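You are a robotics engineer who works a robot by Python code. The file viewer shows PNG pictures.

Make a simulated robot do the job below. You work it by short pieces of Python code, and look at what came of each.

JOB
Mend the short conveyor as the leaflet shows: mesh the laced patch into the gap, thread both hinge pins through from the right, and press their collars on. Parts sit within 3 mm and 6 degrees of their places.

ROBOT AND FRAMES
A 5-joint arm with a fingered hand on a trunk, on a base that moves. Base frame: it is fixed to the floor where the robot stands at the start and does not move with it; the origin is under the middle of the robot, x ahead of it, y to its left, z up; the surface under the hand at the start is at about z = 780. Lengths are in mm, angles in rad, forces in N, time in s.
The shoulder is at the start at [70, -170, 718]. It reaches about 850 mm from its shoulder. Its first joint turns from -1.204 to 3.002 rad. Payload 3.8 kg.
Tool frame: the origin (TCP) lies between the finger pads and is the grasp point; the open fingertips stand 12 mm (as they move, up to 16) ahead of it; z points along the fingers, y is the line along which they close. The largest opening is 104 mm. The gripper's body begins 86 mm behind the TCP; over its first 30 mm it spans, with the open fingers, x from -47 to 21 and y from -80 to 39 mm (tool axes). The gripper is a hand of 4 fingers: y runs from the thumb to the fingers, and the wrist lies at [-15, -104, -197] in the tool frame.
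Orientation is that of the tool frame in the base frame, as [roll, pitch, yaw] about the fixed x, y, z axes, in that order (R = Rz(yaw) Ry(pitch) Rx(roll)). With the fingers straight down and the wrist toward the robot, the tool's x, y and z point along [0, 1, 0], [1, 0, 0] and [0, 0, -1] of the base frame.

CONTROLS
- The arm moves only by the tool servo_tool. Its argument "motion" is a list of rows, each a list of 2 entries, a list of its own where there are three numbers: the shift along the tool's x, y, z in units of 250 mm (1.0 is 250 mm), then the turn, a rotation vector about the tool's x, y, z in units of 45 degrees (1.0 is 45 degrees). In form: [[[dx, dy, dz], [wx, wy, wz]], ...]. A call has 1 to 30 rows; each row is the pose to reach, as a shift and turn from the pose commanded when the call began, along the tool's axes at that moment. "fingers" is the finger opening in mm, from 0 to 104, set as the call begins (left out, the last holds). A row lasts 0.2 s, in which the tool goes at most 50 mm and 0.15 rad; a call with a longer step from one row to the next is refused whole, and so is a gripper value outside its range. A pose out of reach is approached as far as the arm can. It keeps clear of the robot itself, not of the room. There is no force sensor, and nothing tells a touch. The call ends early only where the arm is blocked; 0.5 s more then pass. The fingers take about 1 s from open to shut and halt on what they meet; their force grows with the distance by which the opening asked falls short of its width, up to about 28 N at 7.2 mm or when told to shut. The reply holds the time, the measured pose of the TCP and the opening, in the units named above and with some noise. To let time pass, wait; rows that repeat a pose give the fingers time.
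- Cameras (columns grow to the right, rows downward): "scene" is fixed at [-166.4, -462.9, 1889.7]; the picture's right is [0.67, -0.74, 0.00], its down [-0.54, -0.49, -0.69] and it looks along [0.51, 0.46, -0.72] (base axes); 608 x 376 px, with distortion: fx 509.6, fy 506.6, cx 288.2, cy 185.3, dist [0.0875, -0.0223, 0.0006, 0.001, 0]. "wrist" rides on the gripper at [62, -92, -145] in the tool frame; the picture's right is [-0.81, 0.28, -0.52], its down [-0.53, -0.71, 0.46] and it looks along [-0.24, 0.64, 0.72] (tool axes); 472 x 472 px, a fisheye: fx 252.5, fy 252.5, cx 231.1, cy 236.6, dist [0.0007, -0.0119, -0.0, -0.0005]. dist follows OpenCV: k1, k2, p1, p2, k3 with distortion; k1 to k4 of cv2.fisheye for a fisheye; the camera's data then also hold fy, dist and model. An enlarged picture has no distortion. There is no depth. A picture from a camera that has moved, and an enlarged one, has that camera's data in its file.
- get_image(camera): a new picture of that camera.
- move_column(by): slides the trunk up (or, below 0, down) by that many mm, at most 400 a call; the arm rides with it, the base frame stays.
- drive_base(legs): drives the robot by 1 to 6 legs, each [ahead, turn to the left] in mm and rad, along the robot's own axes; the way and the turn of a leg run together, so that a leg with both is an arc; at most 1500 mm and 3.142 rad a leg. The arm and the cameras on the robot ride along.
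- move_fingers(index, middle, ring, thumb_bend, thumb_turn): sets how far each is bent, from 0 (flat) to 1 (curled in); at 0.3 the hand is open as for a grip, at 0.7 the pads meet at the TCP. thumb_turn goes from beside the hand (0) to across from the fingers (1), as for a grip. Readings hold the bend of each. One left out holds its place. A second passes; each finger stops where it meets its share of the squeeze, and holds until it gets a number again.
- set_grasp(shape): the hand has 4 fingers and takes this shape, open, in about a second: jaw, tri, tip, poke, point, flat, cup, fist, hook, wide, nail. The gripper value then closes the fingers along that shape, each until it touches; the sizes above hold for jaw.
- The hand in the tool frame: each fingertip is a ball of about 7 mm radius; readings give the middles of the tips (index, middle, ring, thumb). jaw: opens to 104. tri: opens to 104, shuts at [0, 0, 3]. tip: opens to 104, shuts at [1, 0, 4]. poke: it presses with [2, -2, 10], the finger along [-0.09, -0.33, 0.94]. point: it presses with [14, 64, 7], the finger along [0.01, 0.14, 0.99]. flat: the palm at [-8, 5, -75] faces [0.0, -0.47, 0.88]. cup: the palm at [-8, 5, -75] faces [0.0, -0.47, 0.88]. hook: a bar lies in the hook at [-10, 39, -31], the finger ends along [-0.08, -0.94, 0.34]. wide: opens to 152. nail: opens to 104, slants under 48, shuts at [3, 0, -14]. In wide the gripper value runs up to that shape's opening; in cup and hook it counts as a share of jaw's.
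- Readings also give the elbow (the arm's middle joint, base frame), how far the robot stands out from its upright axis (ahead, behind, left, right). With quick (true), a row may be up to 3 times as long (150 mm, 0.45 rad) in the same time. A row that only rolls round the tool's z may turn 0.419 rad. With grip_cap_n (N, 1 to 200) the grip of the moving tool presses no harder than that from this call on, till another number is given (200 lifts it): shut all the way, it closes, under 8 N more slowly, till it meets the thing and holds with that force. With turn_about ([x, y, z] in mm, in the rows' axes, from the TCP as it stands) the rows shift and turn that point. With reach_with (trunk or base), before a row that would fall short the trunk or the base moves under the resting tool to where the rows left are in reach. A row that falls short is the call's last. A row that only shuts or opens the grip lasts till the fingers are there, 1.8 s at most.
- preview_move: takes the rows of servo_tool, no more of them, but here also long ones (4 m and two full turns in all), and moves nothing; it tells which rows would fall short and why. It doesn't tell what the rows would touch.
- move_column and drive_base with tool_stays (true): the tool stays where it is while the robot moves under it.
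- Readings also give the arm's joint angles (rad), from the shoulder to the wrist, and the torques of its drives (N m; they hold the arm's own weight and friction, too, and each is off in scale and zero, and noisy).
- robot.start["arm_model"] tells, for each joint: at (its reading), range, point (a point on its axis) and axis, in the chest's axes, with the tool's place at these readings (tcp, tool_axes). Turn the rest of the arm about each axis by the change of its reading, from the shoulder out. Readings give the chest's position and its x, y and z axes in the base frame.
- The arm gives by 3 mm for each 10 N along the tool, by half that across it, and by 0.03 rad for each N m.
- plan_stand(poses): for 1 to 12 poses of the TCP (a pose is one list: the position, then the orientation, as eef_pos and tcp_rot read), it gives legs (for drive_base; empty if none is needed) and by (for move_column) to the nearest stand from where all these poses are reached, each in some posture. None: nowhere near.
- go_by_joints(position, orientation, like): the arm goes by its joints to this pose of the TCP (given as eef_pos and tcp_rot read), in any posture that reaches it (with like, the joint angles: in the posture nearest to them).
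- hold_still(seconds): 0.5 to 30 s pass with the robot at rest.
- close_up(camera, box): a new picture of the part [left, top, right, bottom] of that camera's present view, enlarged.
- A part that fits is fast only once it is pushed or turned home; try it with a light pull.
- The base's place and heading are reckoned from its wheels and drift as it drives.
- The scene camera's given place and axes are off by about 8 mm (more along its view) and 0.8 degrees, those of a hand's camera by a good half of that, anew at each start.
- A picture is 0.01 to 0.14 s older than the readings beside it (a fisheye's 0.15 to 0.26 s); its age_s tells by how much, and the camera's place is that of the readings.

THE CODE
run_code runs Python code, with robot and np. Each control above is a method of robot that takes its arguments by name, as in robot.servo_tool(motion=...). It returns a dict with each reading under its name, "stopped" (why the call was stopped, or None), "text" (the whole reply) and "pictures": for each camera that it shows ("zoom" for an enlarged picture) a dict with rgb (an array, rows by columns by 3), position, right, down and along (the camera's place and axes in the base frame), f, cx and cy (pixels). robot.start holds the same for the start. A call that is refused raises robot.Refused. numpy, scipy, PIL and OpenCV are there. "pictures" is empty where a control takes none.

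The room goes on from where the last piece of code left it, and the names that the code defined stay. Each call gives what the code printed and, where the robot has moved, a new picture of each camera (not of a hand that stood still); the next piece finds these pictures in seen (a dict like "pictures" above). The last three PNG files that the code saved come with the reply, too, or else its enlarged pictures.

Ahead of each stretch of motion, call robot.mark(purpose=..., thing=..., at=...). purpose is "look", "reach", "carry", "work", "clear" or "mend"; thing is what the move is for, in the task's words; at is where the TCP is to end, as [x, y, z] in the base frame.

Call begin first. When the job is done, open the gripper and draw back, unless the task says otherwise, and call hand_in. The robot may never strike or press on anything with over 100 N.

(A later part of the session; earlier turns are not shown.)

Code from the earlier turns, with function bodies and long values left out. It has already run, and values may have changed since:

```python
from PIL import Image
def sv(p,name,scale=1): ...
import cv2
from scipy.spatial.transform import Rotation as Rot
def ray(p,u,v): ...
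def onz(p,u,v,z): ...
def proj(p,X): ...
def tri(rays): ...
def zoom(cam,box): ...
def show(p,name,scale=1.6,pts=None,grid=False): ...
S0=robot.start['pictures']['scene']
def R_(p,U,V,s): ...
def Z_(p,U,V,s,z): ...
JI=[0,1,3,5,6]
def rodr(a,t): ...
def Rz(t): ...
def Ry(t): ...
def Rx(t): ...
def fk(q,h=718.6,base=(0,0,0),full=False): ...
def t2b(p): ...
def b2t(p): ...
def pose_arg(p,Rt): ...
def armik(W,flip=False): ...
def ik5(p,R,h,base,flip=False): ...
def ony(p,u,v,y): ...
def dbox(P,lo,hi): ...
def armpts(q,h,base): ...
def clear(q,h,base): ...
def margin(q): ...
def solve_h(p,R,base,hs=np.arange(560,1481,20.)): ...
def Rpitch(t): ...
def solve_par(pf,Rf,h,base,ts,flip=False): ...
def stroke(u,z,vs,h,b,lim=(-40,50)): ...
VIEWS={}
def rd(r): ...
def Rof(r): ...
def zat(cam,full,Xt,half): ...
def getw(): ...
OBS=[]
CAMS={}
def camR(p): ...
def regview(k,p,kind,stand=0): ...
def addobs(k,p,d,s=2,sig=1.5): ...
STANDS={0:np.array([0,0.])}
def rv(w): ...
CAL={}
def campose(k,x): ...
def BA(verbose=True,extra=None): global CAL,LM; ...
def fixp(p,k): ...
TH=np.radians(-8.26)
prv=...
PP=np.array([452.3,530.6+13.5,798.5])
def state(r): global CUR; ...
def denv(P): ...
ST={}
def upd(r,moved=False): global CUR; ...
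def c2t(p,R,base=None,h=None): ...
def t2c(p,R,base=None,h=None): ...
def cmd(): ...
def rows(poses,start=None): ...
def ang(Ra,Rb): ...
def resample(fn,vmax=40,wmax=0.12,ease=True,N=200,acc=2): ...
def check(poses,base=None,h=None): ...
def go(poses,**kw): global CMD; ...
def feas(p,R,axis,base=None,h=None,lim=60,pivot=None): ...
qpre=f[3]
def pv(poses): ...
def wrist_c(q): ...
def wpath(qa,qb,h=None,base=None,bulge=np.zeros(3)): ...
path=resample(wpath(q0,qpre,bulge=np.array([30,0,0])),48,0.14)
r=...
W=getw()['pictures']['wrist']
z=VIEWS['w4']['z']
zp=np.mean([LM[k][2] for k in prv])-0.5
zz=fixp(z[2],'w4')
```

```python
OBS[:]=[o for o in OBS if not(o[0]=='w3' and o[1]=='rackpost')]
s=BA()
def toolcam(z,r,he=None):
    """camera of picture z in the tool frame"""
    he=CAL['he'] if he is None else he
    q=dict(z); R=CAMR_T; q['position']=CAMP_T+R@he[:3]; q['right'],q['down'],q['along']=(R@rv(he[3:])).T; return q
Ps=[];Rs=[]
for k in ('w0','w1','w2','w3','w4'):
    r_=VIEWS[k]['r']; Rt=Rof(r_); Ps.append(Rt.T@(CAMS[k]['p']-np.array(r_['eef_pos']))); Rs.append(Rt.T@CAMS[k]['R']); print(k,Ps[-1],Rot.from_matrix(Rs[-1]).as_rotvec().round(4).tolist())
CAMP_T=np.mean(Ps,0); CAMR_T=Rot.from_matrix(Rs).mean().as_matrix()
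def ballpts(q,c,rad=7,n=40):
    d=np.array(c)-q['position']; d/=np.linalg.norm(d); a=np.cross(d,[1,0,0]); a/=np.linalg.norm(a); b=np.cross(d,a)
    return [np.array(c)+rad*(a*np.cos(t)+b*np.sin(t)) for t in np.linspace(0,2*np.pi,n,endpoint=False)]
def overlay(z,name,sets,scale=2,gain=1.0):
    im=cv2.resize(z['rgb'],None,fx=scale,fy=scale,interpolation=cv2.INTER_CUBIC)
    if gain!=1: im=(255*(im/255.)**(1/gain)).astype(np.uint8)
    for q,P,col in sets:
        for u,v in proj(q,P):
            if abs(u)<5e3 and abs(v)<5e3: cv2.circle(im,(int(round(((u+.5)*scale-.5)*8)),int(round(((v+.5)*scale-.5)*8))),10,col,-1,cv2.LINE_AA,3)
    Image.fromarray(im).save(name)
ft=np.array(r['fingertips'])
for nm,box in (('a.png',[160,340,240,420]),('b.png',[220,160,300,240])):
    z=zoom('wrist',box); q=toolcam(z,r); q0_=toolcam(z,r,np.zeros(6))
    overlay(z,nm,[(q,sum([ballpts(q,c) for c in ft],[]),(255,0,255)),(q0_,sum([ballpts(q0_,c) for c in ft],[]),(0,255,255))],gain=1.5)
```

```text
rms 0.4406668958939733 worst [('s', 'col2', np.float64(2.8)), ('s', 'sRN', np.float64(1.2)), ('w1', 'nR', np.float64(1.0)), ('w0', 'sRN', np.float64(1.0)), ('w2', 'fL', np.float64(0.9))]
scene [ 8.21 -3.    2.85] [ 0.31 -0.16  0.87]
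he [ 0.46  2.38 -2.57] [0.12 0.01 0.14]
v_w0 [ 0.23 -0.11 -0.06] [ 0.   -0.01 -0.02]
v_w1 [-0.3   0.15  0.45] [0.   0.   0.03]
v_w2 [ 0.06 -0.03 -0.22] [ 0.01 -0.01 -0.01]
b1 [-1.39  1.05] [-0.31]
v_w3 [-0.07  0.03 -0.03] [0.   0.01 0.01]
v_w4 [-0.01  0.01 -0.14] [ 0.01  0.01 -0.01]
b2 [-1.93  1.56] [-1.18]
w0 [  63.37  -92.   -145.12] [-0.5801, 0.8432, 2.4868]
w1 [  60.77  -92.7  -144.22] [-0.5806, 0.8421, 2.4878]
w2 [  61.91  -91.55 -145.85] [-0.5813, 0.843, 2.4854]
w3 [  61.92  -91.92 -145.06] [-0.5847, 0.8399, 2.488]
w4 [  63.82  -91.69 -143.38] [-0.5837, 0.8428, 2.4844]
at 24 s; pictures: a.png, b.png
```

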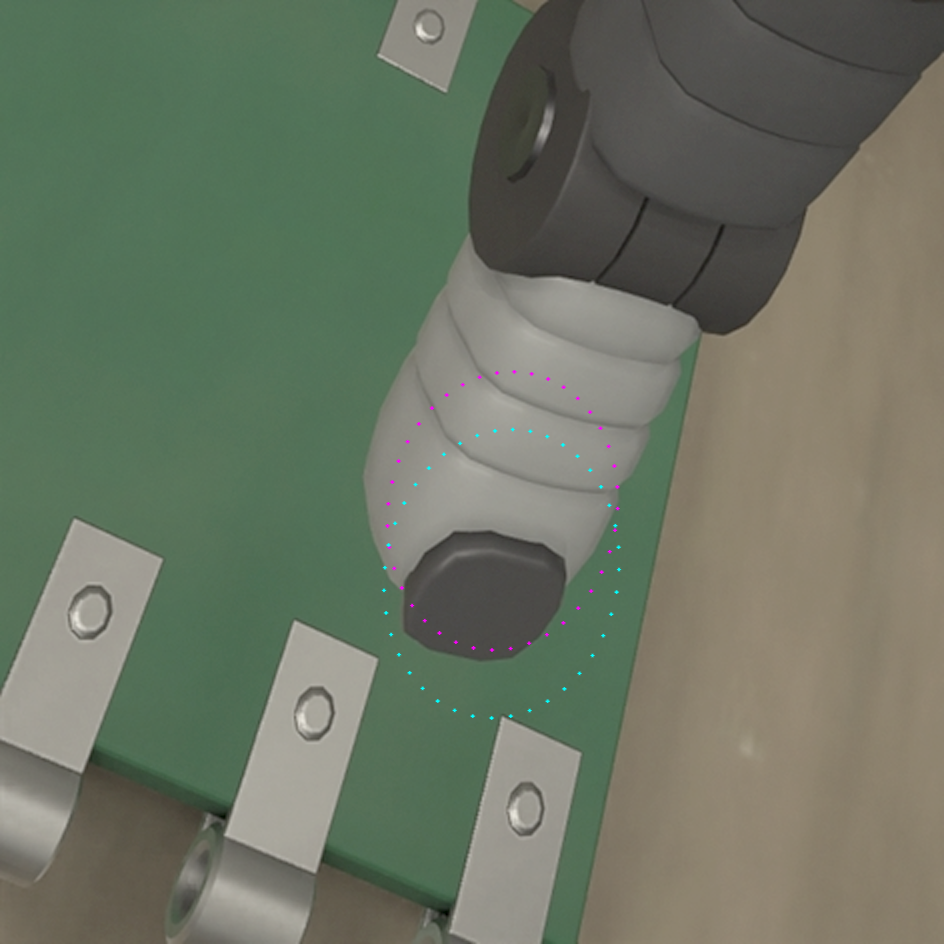

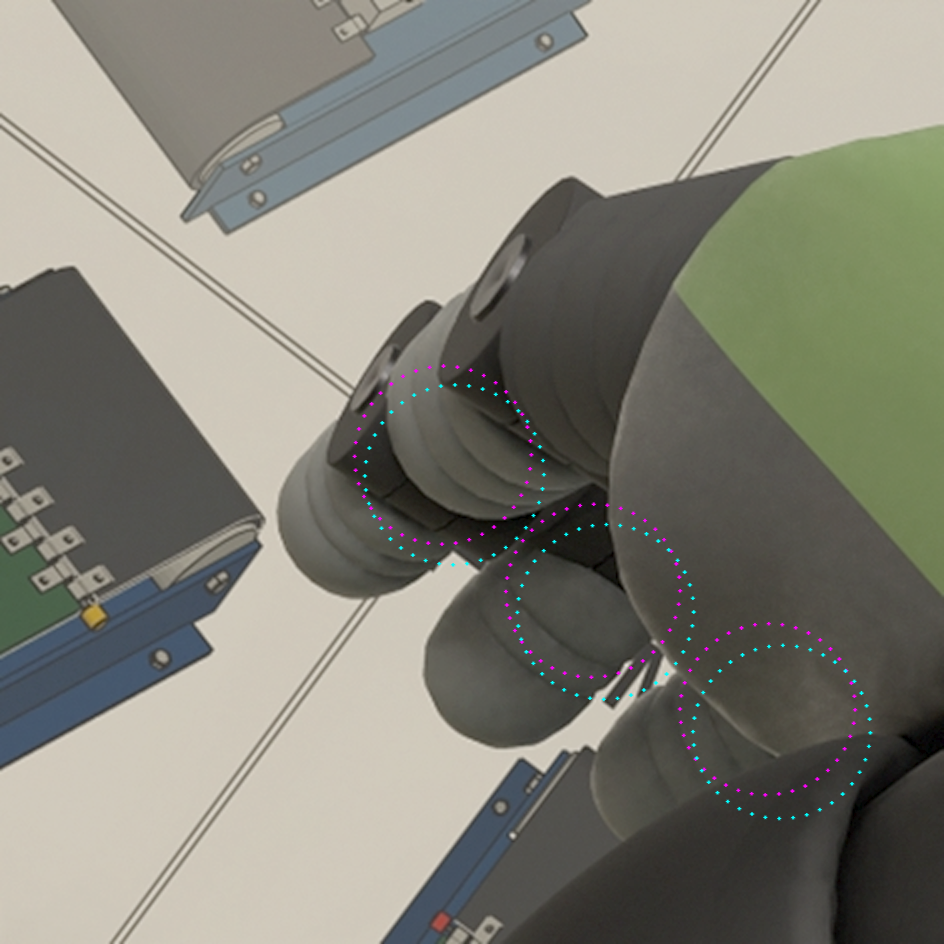

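```python
ft0=np.array(robot.start['fingertips'])
def crop(z,box,s):
    l,t,rr,b=box; q=dict(z); q['rgb']=z['rgb'][t:b,l:rr]; q['cx']=z['cx']-l; q['cy']=z['cy']-t; return q
z=crop(VIEWS['w1']['full'],(170,160,320,390),1); q=toolcam(z,None); q0_=toolcam(z,None,np.zeros(6))
overlay(z,'a.png',[(q,sum([ballpts(q,c) for c in ft0],[]),(255,0,255))],scale=5,gain=1.5)
z=crop(getw()['pictures']['wrist'],(170,160,320,420),1); q=toolcam(z,None)
overlay(z,'b.png',[(q,sum([ballpts(q,c) for c in ft],[]),(255,0,255))],scale=5,gain=1.5)
print(robot.preview_move(motion=[[[0,0,0],[0,0,0]]])['text']); print(r['eef_pos']+ft@Rof(r).T)
```

```text
every row is in reach
fingertips at the last pose, as now bent (base frame): [[608.0, 466.0, 1000.0], [606.0, 449.0, 999.0], [603.0, 432.0, 1000.0], [447.0, 476.0, 966.0]]
[[ 607.83  465.05 1000.85]
 [ 606.12  448.11  999.32]
 [ 602.32  431.2  1001.22]
 [ 447.49  475.45  967.33]]
at 24 s; pictures: scene, wrist, a.png, b.png
```

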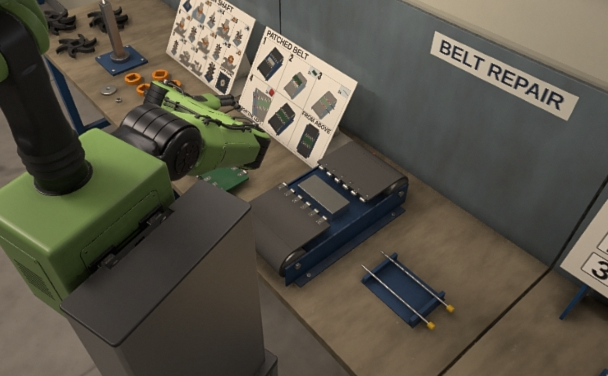

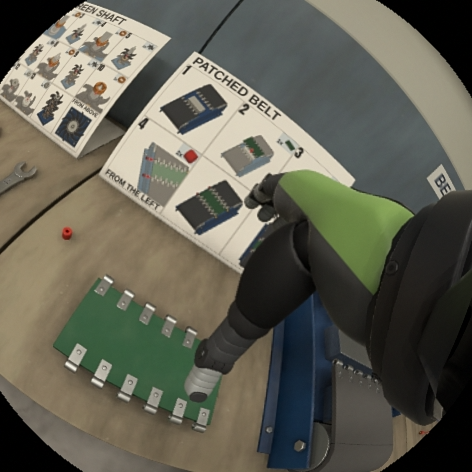

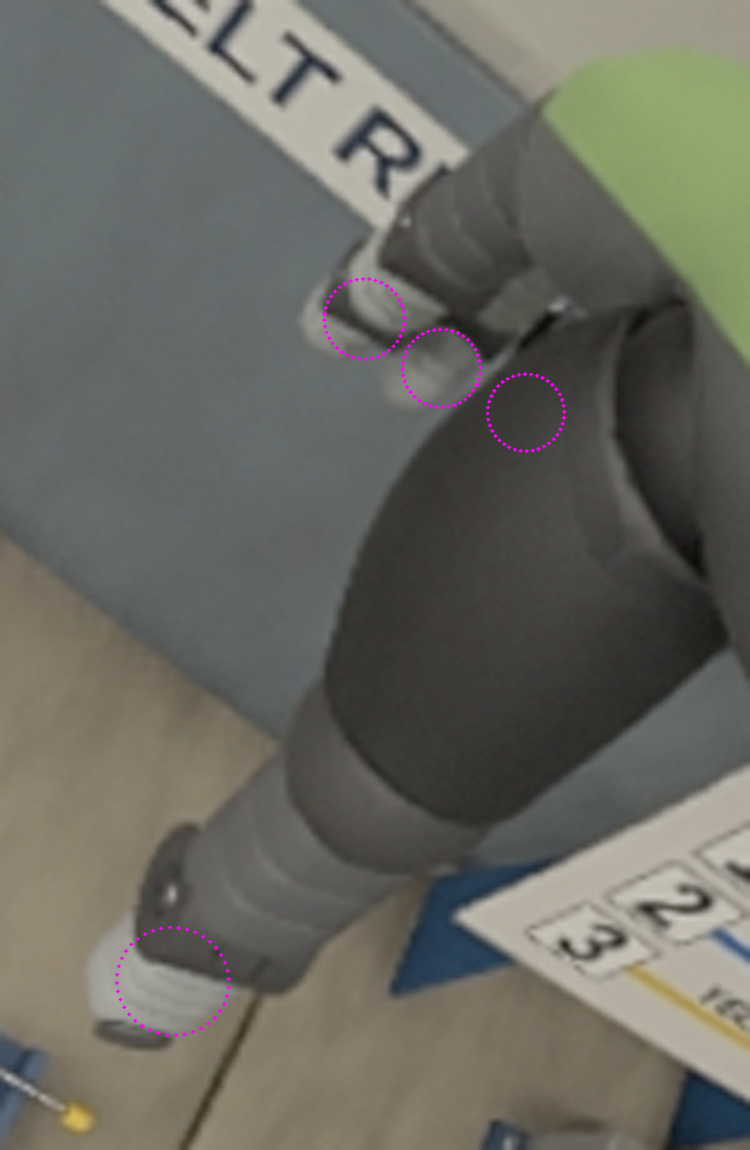

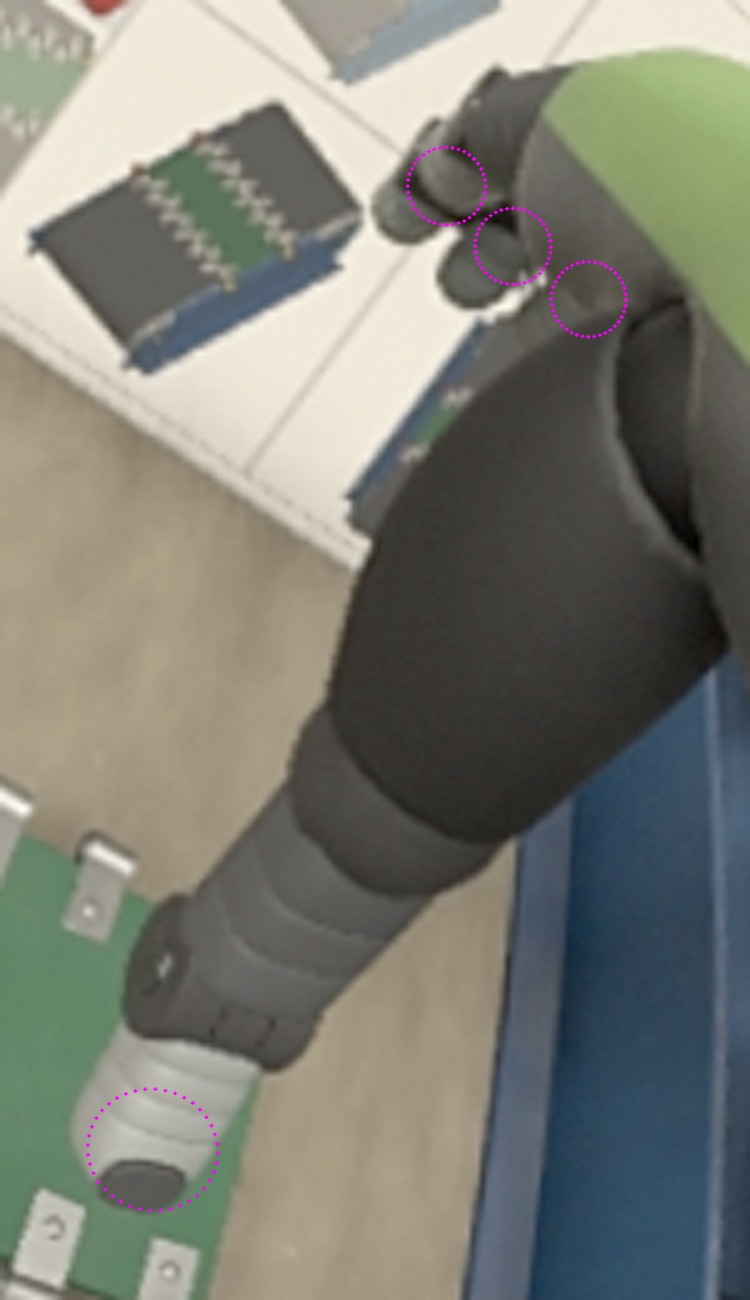

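```python
CORR=np.zeros(3)
def corr_pose(p,R):
    o=np.array([*STANDS[CURST],0]); e=CORR
    return o+Rz(e[2])@(np.array(p,float)-o)+np.array([e[0],e[1],0]),Rz(e[2])@R
def upd(r,moved=False):
    global CUR
    CUR=r; ax=np.array(r['chest axes'])
    if moved or 'xy' not in ST: ST['xy']=[]
    ST['xy'].append(np.array(r['chest position'][:2])); refresh()
def refresh():
    r=CUR; ax=np.array(r['chest axes'])
    xy=b2t(corr_pose([*np.mean(ST['xy'],0),0],np.eye(3))[0])
    ST['base']=(xy[0],xy[1],np.arctan2(ax[0][1],ax[0][0])+CORR[2]-TH); ST['h']=548.4-r['trunk travel left (down, up)'][0]
    p,R=corr_pose(r['eef_pos'],Rof(r)); ST['p']=b2t(p); ST['R']=Rz(-TH)@R; ST['q']=np.array(r['joint angles'])[JI]
CURST=2; CORR=CAL['b2'].copy(); upd(r,True); print(ST,cmd())
def tcam(z,k):
    """calibrated camera in table frame"""
    q=fixp(z,k); 
    for a in ('position','right','down','along'): q[a]=b2t(q[a])
    return q
SF=tcam(S0,'s')
tips=ST['p']+ft@ST['R'].T; uv=proj(SF,tips); print(uv)
z=zoom('scene',[200,110,300,175]); q=tcam(z,'s')
overlay(z,'a.png',[(q,sum([ballpts(q,c) for c in tips],[]),(255,0,255))],gain=1.3)
```

```text
{'xy': [array([-0. ,  0.4])], 'base': (np.float64(-2.1779944622621703), np.float64(1.6601340106702194), np.float64(1.8508879407749859)), 'h': 1362.4, 'p': array([466.76, 528.57, 970.9 ]), 'R': array([[-0.04,  0.98,  0.21],
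       [ 1.  ,  0.04, -0.01],
       [-0.01,  0.21, -0.98]]), 'q': array([ 0.07,  0.86,  1.55, -1.79,  1.66])} (array([468.53, 530.13, 968.72]), array([[-0.04,  0.98,  0.21],
       [ 1.  ,  0.04, -0.01],
       [-0.02,  0.21, -0.98]]))
[[232.29 103.33]
 [235.95 106.45]
 [238.99 108.96]
 [188.18 137.52]]
at 24 s; pictures: a.png
```

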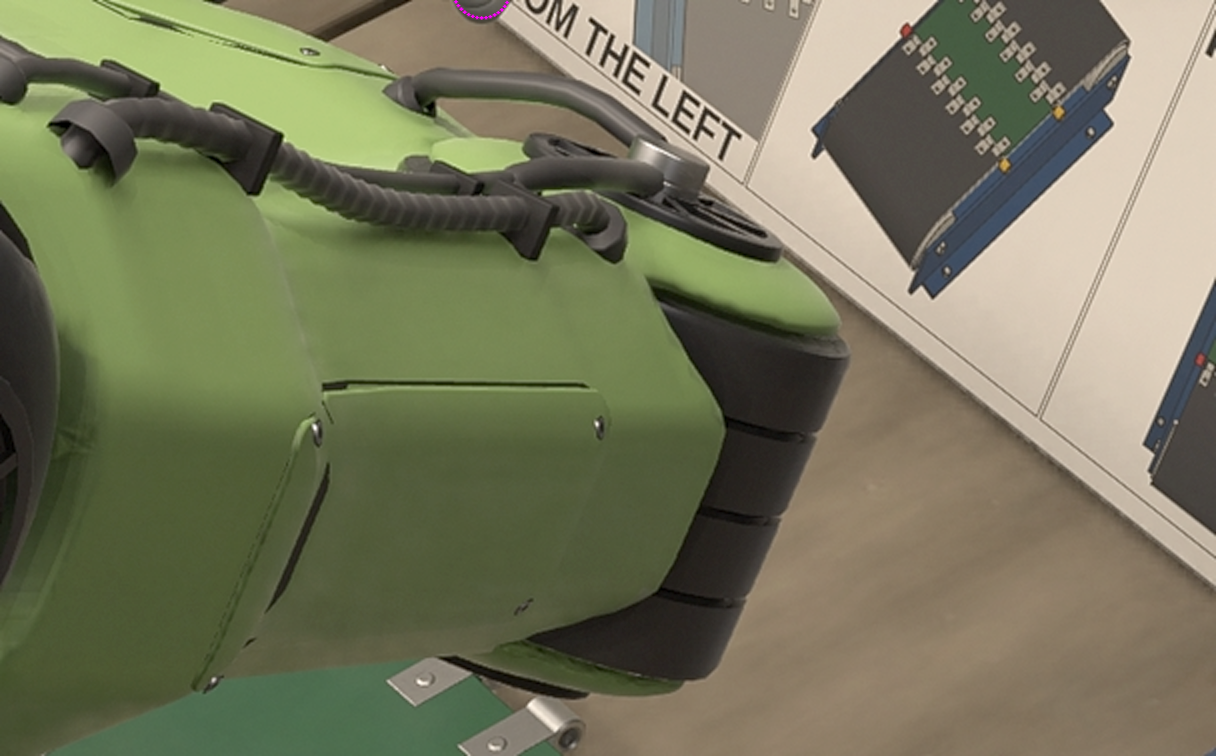

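```python
z=zoom('scene',[190,70,275,123]); q=tcam(z,'s'); Zf=z
overlay(z,'a.png',[(q,sum([ballpts(q,c,n=20) for c in tips],[]),(255,0,255))],gain=1.3)
```

```text
at 24 s; pictures: a.png
```

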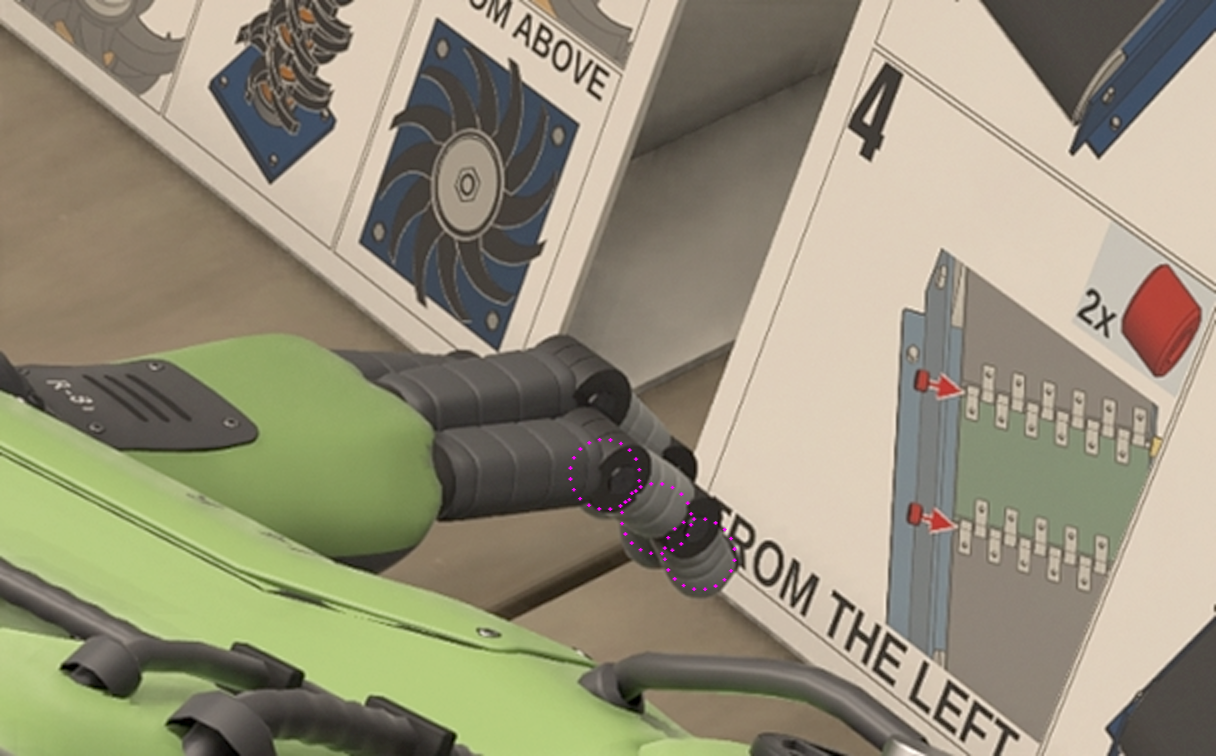

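```python
zw=zoom('wrist',[220,160,300,240]); qw=toolcam(zw,None); qs=tcam(Zf,'s')
def totool(o,d): return ST['R'].T@(o-ST['p']),ST['R'].T@d
for i,(a,b) in {1:((506,665),(657,535)),2:((673,770),(699,563))}.items():
    X,e=tri([R_(qw,*a,2),totool(*R_(qs,*b,2))]); print(ft[i],X,e)
print({k:v for k,v in zw.items() if k!='rgb'}); print(qw['position'],qw['along'],qw['right'])
Wn=getw()['pictures']['wrist']; print(proj(toolcam(Wn,None),ft))
z=zoom('wrist',[240,170,290,230]); overlay(z,'a.png',[],gain=1.8)
z=zoom('scene',[222,92,252,118]); overlay(z,'b.png',[],gain=1.5)
```

```text
[-11.1  81.3 -11.2] [-9.31 79.92 -3.37] [2.1285364183555555, 2.128536418355544]
[-28.3  79.4 -13.3] [-25.55  78.63  -6.04] [2.480825536800138, 2.480825536800197]
{'position': array([ 416.4,  541.4, 1090.5]), 'right': array([ 0.09, -0.81,  0.58]), 'down': array([-0.64, -0.49, -0.59]), 'along': array([ 0.76, -0.32, -0.57]), 'f': 1405.9, 'cx': 64.6, 'cy': 452.0, 'age_s': 0.195}
[  61.34  -95.2  -145.74] [-0.24  0.65  0.72] [-0.81  0.27 -0.52]
[[258.82 196.74]
 [272.09 208.77]
 [287.25 219.35]
 [200.03 389.49]]
at 24 s; pictures: a.png, b.png
```

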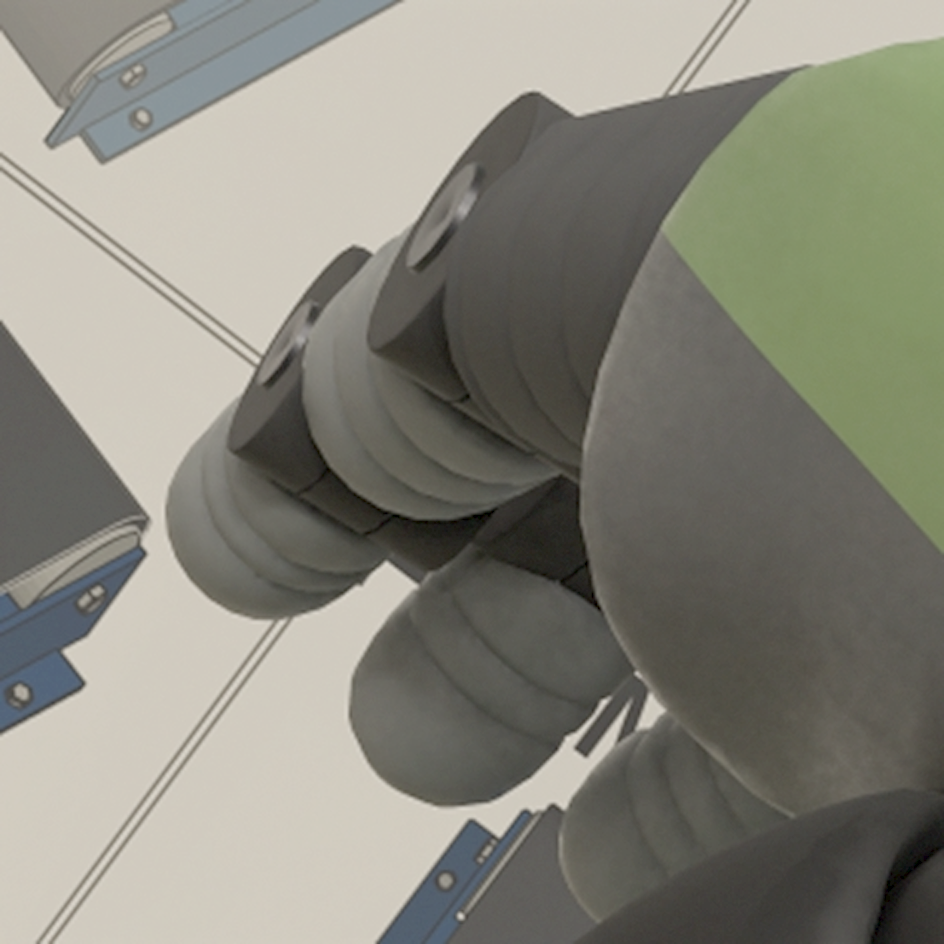

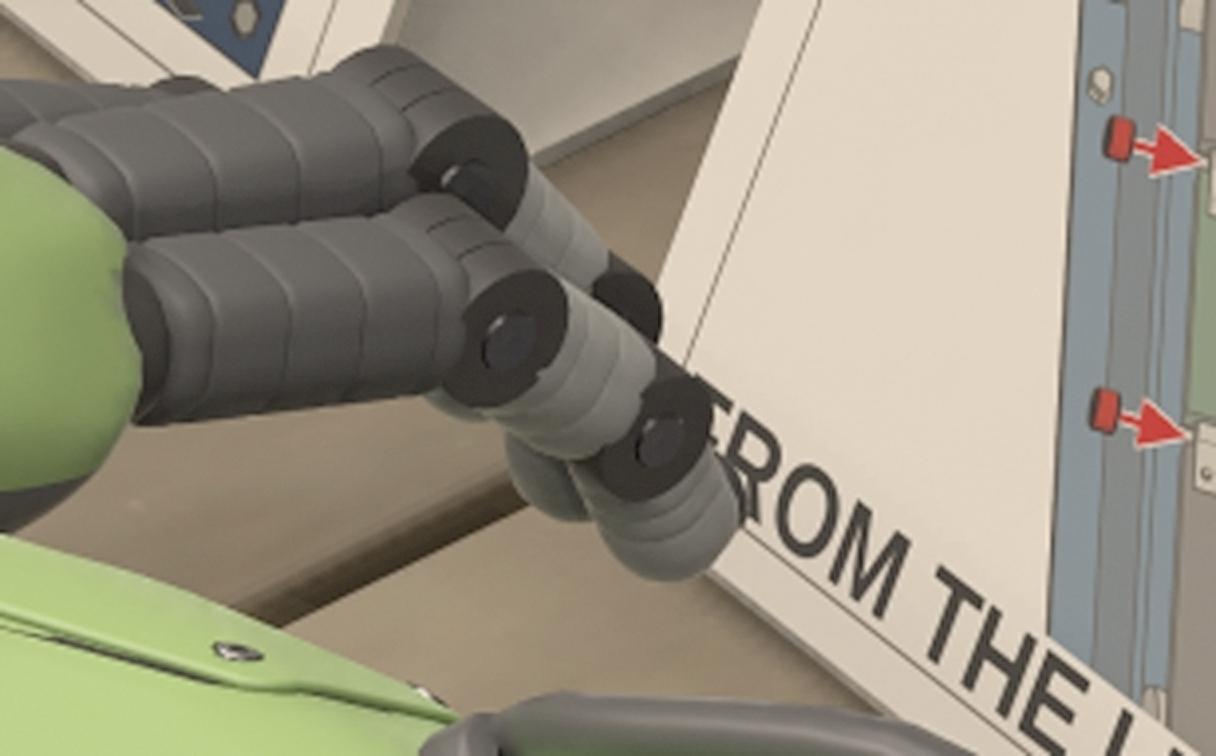

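```python
TIPOBS=[]  # (view of the wrist cam at that moment, which cam, tool point, ray in cam axes, sigma mm)
def cray(p,U,V,s=2):
    x=np.array([((U+.5)/s-.5-p['cx'])/p['f'],((V+.5)/s-.5-p['cy'])/p['f'],1.]); return x/np.linalg.norm(x)
zt_=zoom('wrist',[160,340,240,420])
for i,uv in ((0,(357,520)),(1,(506,665)),(2,(673,770))): TIPOBS.append(('w4','w',ft[i],cray(zw,*uv),1.5))
TIPOBS.append(('w4','w',ft[3],cray(zt_,488,495),1.5))
for i,uv in ((1,(657,535)),(2,(699,563))): TIPOBS.append(('w4','s',ft[i],cray(Zf,*uv),1.5))
def toolpose(k,x):
    p,R=campose(k,x); e=x['he']; Rc=CAMR_T@rv(e[3:]); pc=CAMP_T+CAMR_T@e[:3]; Rt=R@Rc.T; return p-Rt@pc,Rt
def tipres(x,L=None):
    o=[]
    for k,c,X,d,sg in TIPOBS:
        pt,Rt=toolpose(k,x); p,R=campose(k if c=='w' else 's',x); v=R.T@(pt+Rt@X-p); o.append((v-d*(v@d))/sg)
    return np.concatenate(o)
CAL_old={k:v.copy() for k,v in CAL.items()}
s=BA(extra=tipres); print(tipres(CAL).reshape(-1,3)*1.5); print(s.cost,toolcam(zw,None)['position'],LM['speck'],LM['pn3'],LM['n3'])
```

```text
rms 0.4463917149780949 worst [('s', 'col2', np.float64(2.6)), ('s', 'sRN', np.float64(1.2)), ('w0', 'sRN', np.float64(1.0)), ('w1', 'nR', np.float64(1.0)), ('w2', 'fL', np.float64(0.9))]
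scene [ 6.13 -5.9  -0.96] [0.43 0.01 0.98]
he [ 4.72 -1.35 -7.4 ] [0.07 0.18 0.33]
v_w0 [ 0.39 -0.14 -0.22] [ 0.   -0.02 -0.02]
v_w1 [-0.49  0.15  0.38] [0.01 0.02 0.03]
v_w2 [-0.03  0.06 -0.21] [ 0.02  0.01 -0.02]
b1 [-1.22  0.1 ] [-0.3]
v_w3 [ 0.02 -0.06 -0.06] [-0.01 -0.    0.01]
v_w4 [0.01 0.01 0.07] [-0.02  0.01 -0.  ]
b2 [2.47 1.56] [-1.13]
[[ 1.34 -0.99 -0.24]
 [ 1.28 -2.17 -0.36]
 [ 1.63 -1.36 -0.38]
 [-2.58  0.51 -0.74]
 [ 0.    1.3   0.2 ]
 [ 0.22  2.7   0.42]]
27.600037337547718 [  61.05  -94.48 -153.14] [ 496.73 -169.    781.07] [412.73 536.83 814.89] [504.96 211.07 895.11]
at 24 s; pictures: 077_zoom.png
```

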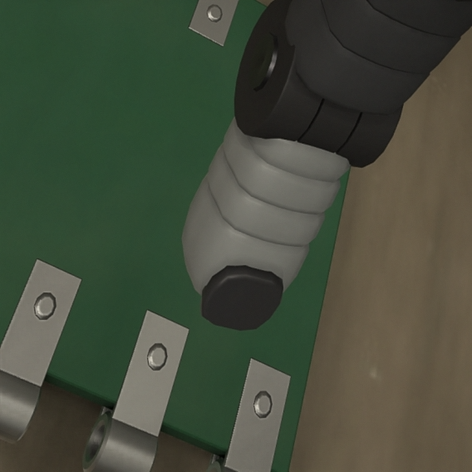

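```python
z=crop(VIEWS['w3']['full'],(170,160,320,390),1); q=toolcam(z,None)
overlay(z,'a.png',[(q,sum([ballpts(q,c,n=16) for c in ft0],[]),(255,0,255))],scale=5,gain=1.5)
q=toolcam(zw,None); overlay(zw,'b.png',[(q,sum([ballpts(q,c) for c in ft],[]),(255,0,255))],gain=1.5)
q=toolcam(zt_,None); overlay(zt_,'c.png',[(q,sum([ballpts(q,c) for c in ft],[]),(255,0,255))],gain=1.5)
```

```text
at 24 s; pictures: a.png, b.png, c.png
```

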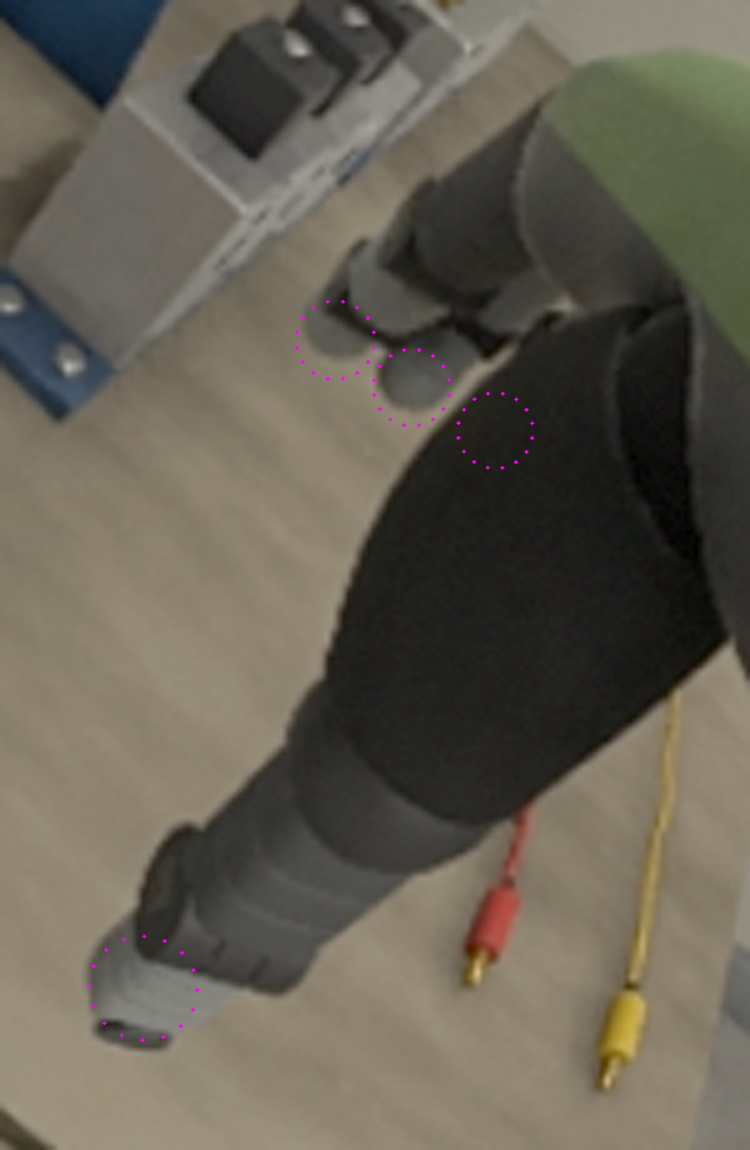

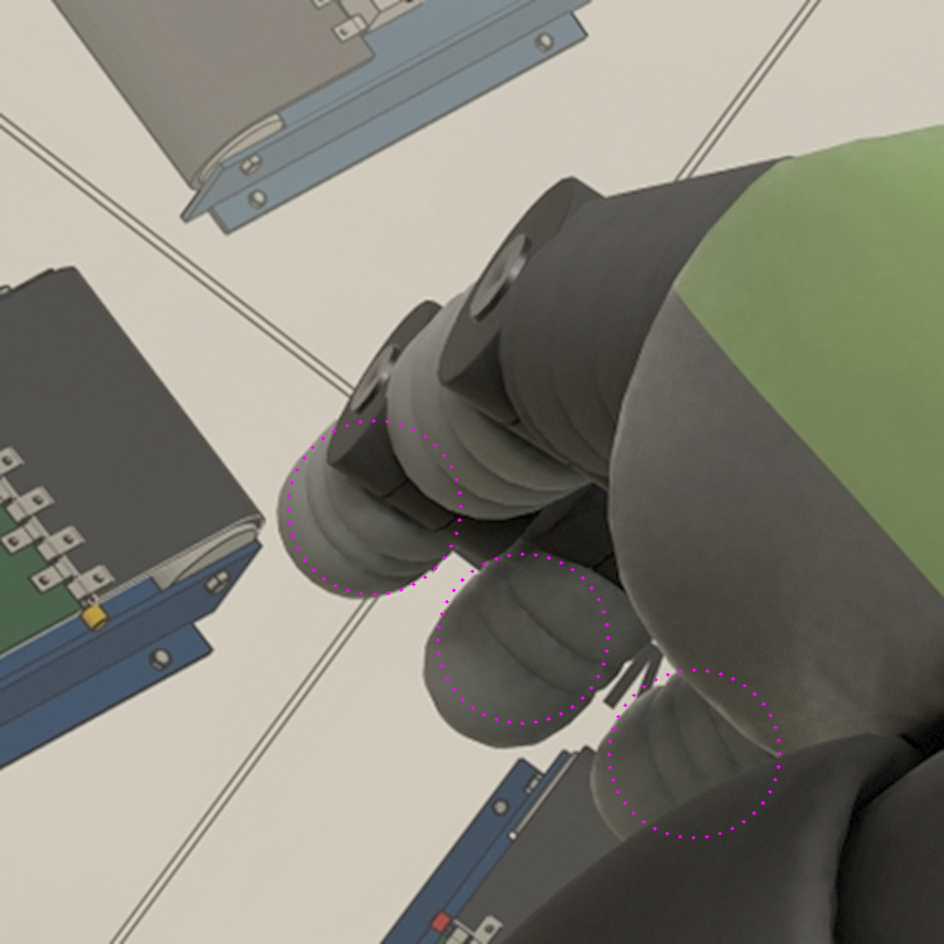

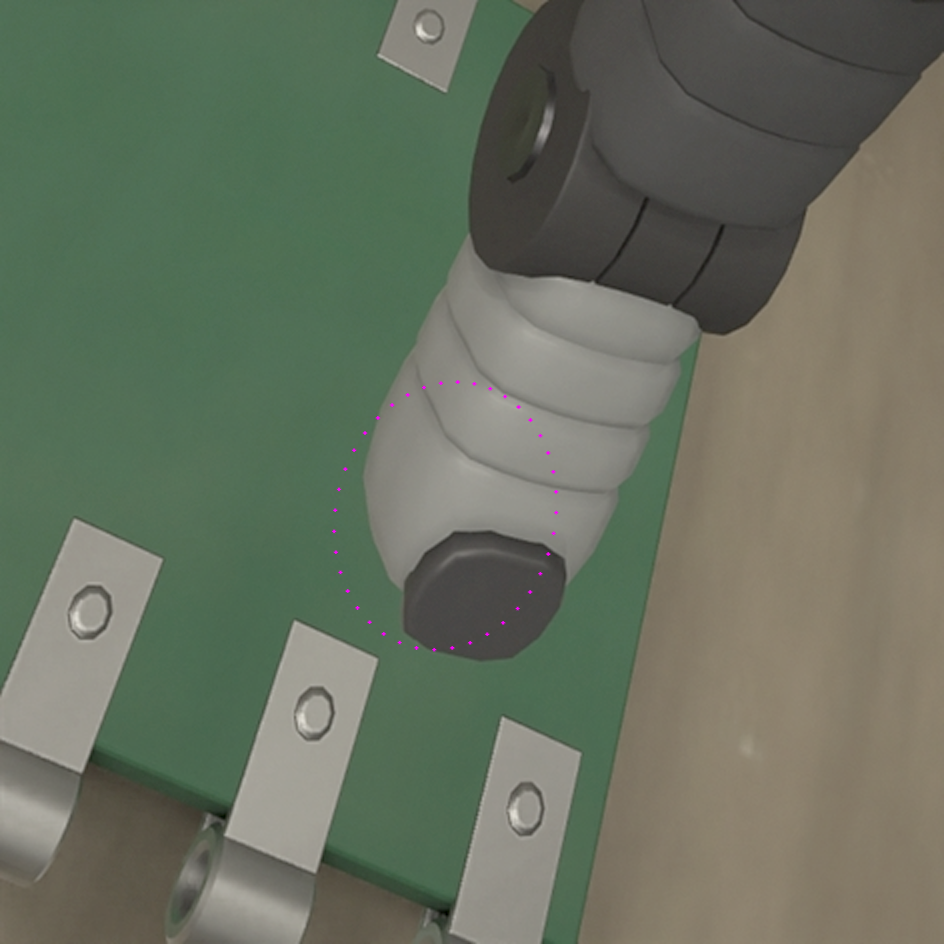

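```python
r=robot.hold_still(seconds=0.5); upd(r); ft=np.array(r['fingertips']); print(ft,r['finger_gap'],r['time_s'])
zw=zoom('wrist',[220,160,300,240]); zt_=zoom('wrist',[160,340,240,420]); Zf=zoom('scene',[222,92,252,118])
q=toolcam(zw,None); q1_=toolcam(zw,None,CAL_old['he']); overlay(zw,'a.png',[(q,sum([ballpts(q,c) for c in ft],[]),(255,0,255)),(q1_,sum([ballpts(q1_,c) for c in ft],[]),(0,255,255))],gain=1.5)
q=toolcam(zt_,None); q1_=toolcam(zt_,None,CAL_old['he']); overlay(zt_,'b.png',[(q,sum([ballpts(q,c) for c in ft],[]),(255,0,255)),(q1_,sum([ballpts(q1_,c) for c in ft],[]),(0,255,255))],gain=1.5)
overlay(Zf,'c.png',[],gain=1.5); print(zw['position'],zw['age_s'],CAMS['w4']['p'])
```

```text
[[  6.   81.9 -13.6]
 [-10.9  83.3 -13. ]
 [-27.9  83.2 -16.9]
 [ -0.5 -84.2 -15.8]] 152.2 24.8
[ 416.4  541.4 1090.5] 0.204 [ 416.4  541.4 1090.5]
at 25 s; pictures: scene, wrist, a.png, b.png, c.png
```

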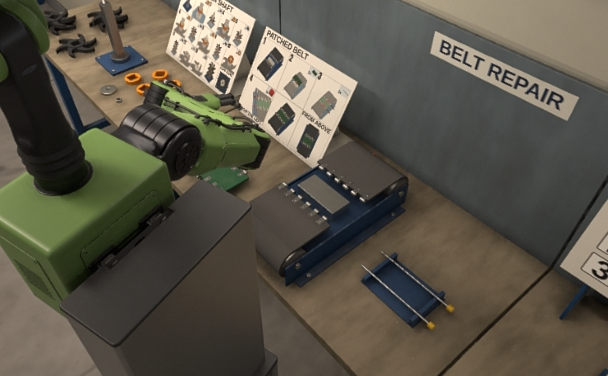

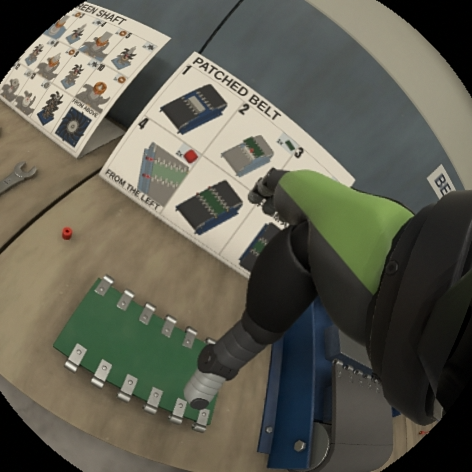

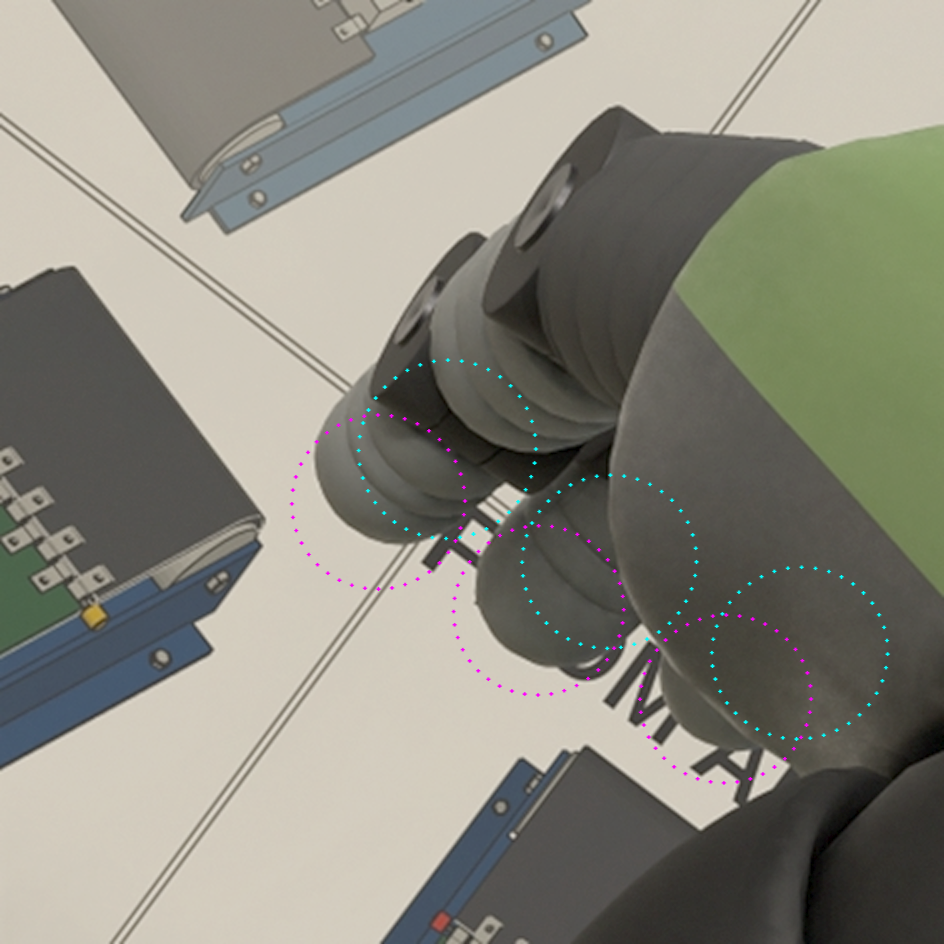

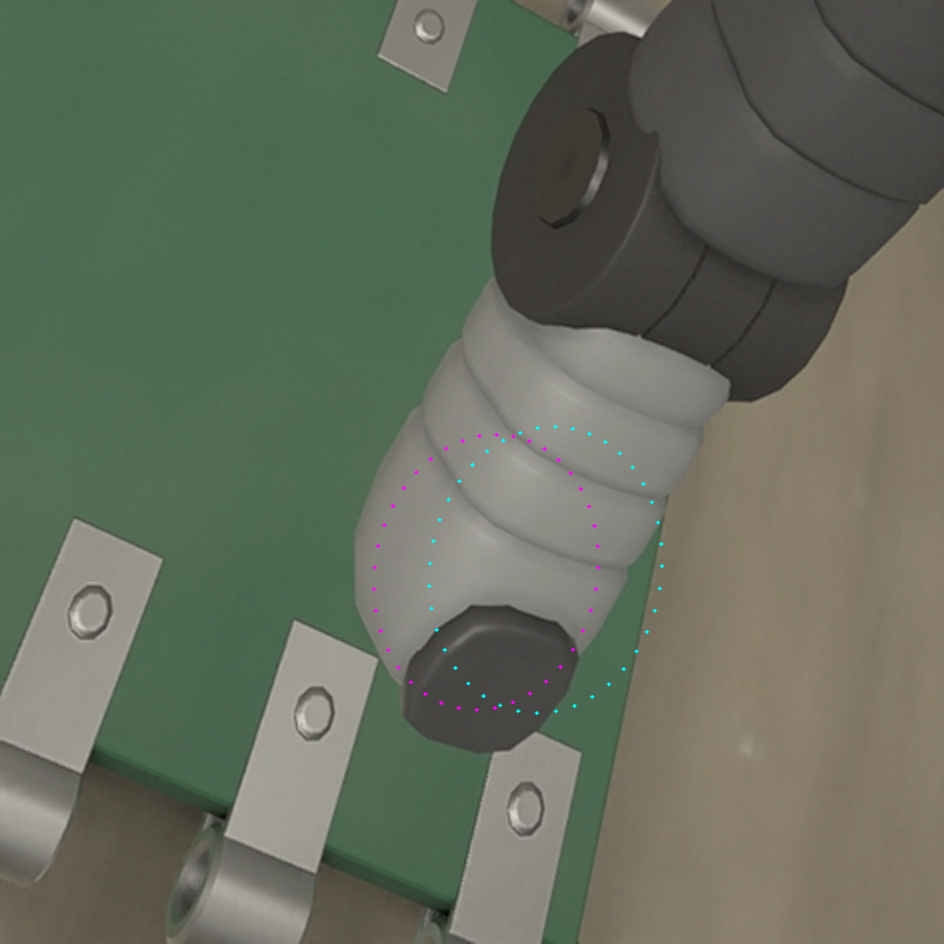

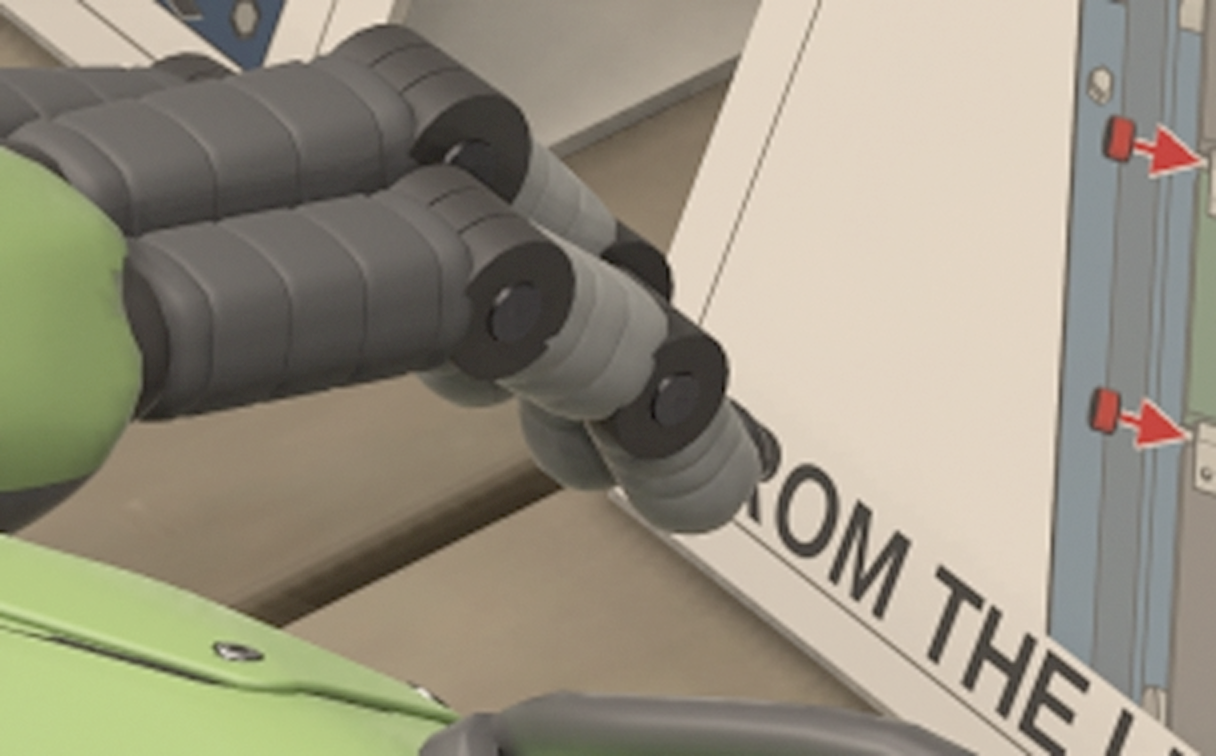

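```python
TIPOBS=[]
for i,uv in ((0,(393,463)),(1,(558,582)),(2,(740,668))): TIPOBS.append(('w4','w',ft[i],cray(zw,*uv),1.0))
TIPOBS.append(('w4','w',ft[3],cray(zt_,480,565),0.8))
for i,uv in ((1,(588,425)),(2,(690,468))): TIPOBS.append(('w4','s',ft[i],cray(Zf,*uv),1.0))
s=BA(extra=tipres); print(tipres(CAL).reshape(-1,3)); print(s.cost,toolcam(zw,None)['position'],LM['speck'],LM['pn3'],LM['n3'])
CORR=CAL['b2'].copy(); refresh()
def precise(W=None):
    """tool pose (table frame) from the noise-free camera pose of a wrist picture"""
    W=getw()['pictures']['wrist'] if W is None else W
    Rt=camR(W)@CAMR_T.T; p,R=corr_pose(np.array(W['position'])-Rt@CAMP_T,Rt); return b2t(p),Rz(-TH)@R
print(precise(),cmd())
PR=np.array([LM[k] for k in prv]); pc=PR.mean(0); print('patch centre',pc,[ (LM['pn%d'%i]) for i in (3,)], 'yaw',np.degrees(np.arctan2(-(PR[0]-PR[5]+PR[6]-PR[11])[0],(PR[0]-PR[5]+PR[6]-PR[11])[1])))
```

```text
rms 0.44238849104308614 worst [('s', 'col2', np.float64(2.8)), ('s', 'sRN', np.float64(1.3)), ('w1', 'nR', np.float64(1.0)), ('w0', 'sRN', np.float64(1.0)), ('w2', 'fL', np.float64(0.9))]
scene [ 8.33 -4.4   0.46] [ 0.38 -0.08  0.99]
he [ 4.31  0.83 -4.97] [0.05 0.02 0.29]
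v_w0 [ 0.17 -0.    0.07] [ 0.01 -0.01 -0.02]
v_w1 [-0.27  0.03  0.31] [-0.01  0.    0.02]
v_w2 [-0.03  0.11 -0.4 ] [ 0.01  0.01 -0.02]
b1 [-0.71 -0.1 ] [-0.3]
v_w3 [ 0.02 -0.11 -0.05] [-0.01 -0.    0.02]
v_w4 [0.   0.01 0.03] [ 0.02  0.01 -0.01]
b2 [0.41 1.4 ] [-1.23]
[[ 0.07  0.52  0.07]
 [-0.21 -0.19  0.01]
 [ 0.33  0.13 -0.06]
 [ 0.86 -0.26  0.32]
 [-0.1  -0.18 -0.04]
 [-0.74  0.24 -0.03]]
20.752470567435868 [  59.63  -94.58 -150.17] [ 496.18 -169.79  778.39] [411.28 535.12 813.13] [503.98 209.9  892.81]
(array([470.19, 529.73, 969.86]), array([[-0.04,  0.98,  0.21],
       [ 1.  ,  0.04, -0.01],
       [-0.02,  0.21, -0.98]])) (array([471.22, 529.99, 968.72]), array([[-0.04,  0.98,  0.21],
       [ 1.  ,  0.04, -0.01],
       [-0.02,  0.21, -0.98]]))
patch centre [453.29 526.95 812.86] [array([411.28, 535.12, 813.13])] yaw -0.19224080604272611
at 25 s; pictures: none, as the robot has not moved
```

```python
def onplane(q,U,V,s,ax,val):
    o,d=R_(q,U,V,s); return o+d*(val-o[ax])/d[ax]
def circ(c,rad,ax=1,n=36):
    t=np.linspace(0,2*np.pi,n,endpoint=False); P=np.zeros((n,3)); a,b=[i for i in range(3) if i!=ax]; P[:,a]=rad*np.cos(t);P[:,b]=rad*np.sin(t); return P+np.array(c)
W=getw()['pictures']['wrist']
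uv=proj(tcam(W,'w4'),[[393,462,808]])[0]; z=zoom('wrist',[uv[0]-22,uv[1]-22,uv[0]+22,uv[1]+22]); q=tcam(z,'w4')
sets=[]
for k in ('pn4','pn5','pn6'):
    c=LM[k]+[-18,6.1,-5.2]; sets+= [(q,circ(c,6),(255,0,255)),(q,circ(c,3.2),(0,255,0)),(q,circ(c-[0,12.2,0],6),(0,255,255))]
overlay(z,'a.png',sets,gain=1.4)
z=VIEWS['w0']['z'][1]; q=tcam(z,'w0'); sets=[]
for k in ('f1','f2','f3','f4'):
    c=LM[k]+[-18,-6.1,-5.2]; sets+= [(q,circ(c,6),(255,0,255)),(q,circ(c,3.2),(0,255,0)),(q,circ(c+[0,12.2,0],6),(0,255,255))]
overlay(crop(z,(100,140,330,330),1),'b.png',[(crop(a,(100,140,330,330),1),b,c) for a,b,c in sets],scale=4.5,gain=1.6)
```

```text
at 25 s; pictures: a.png, b.png
```

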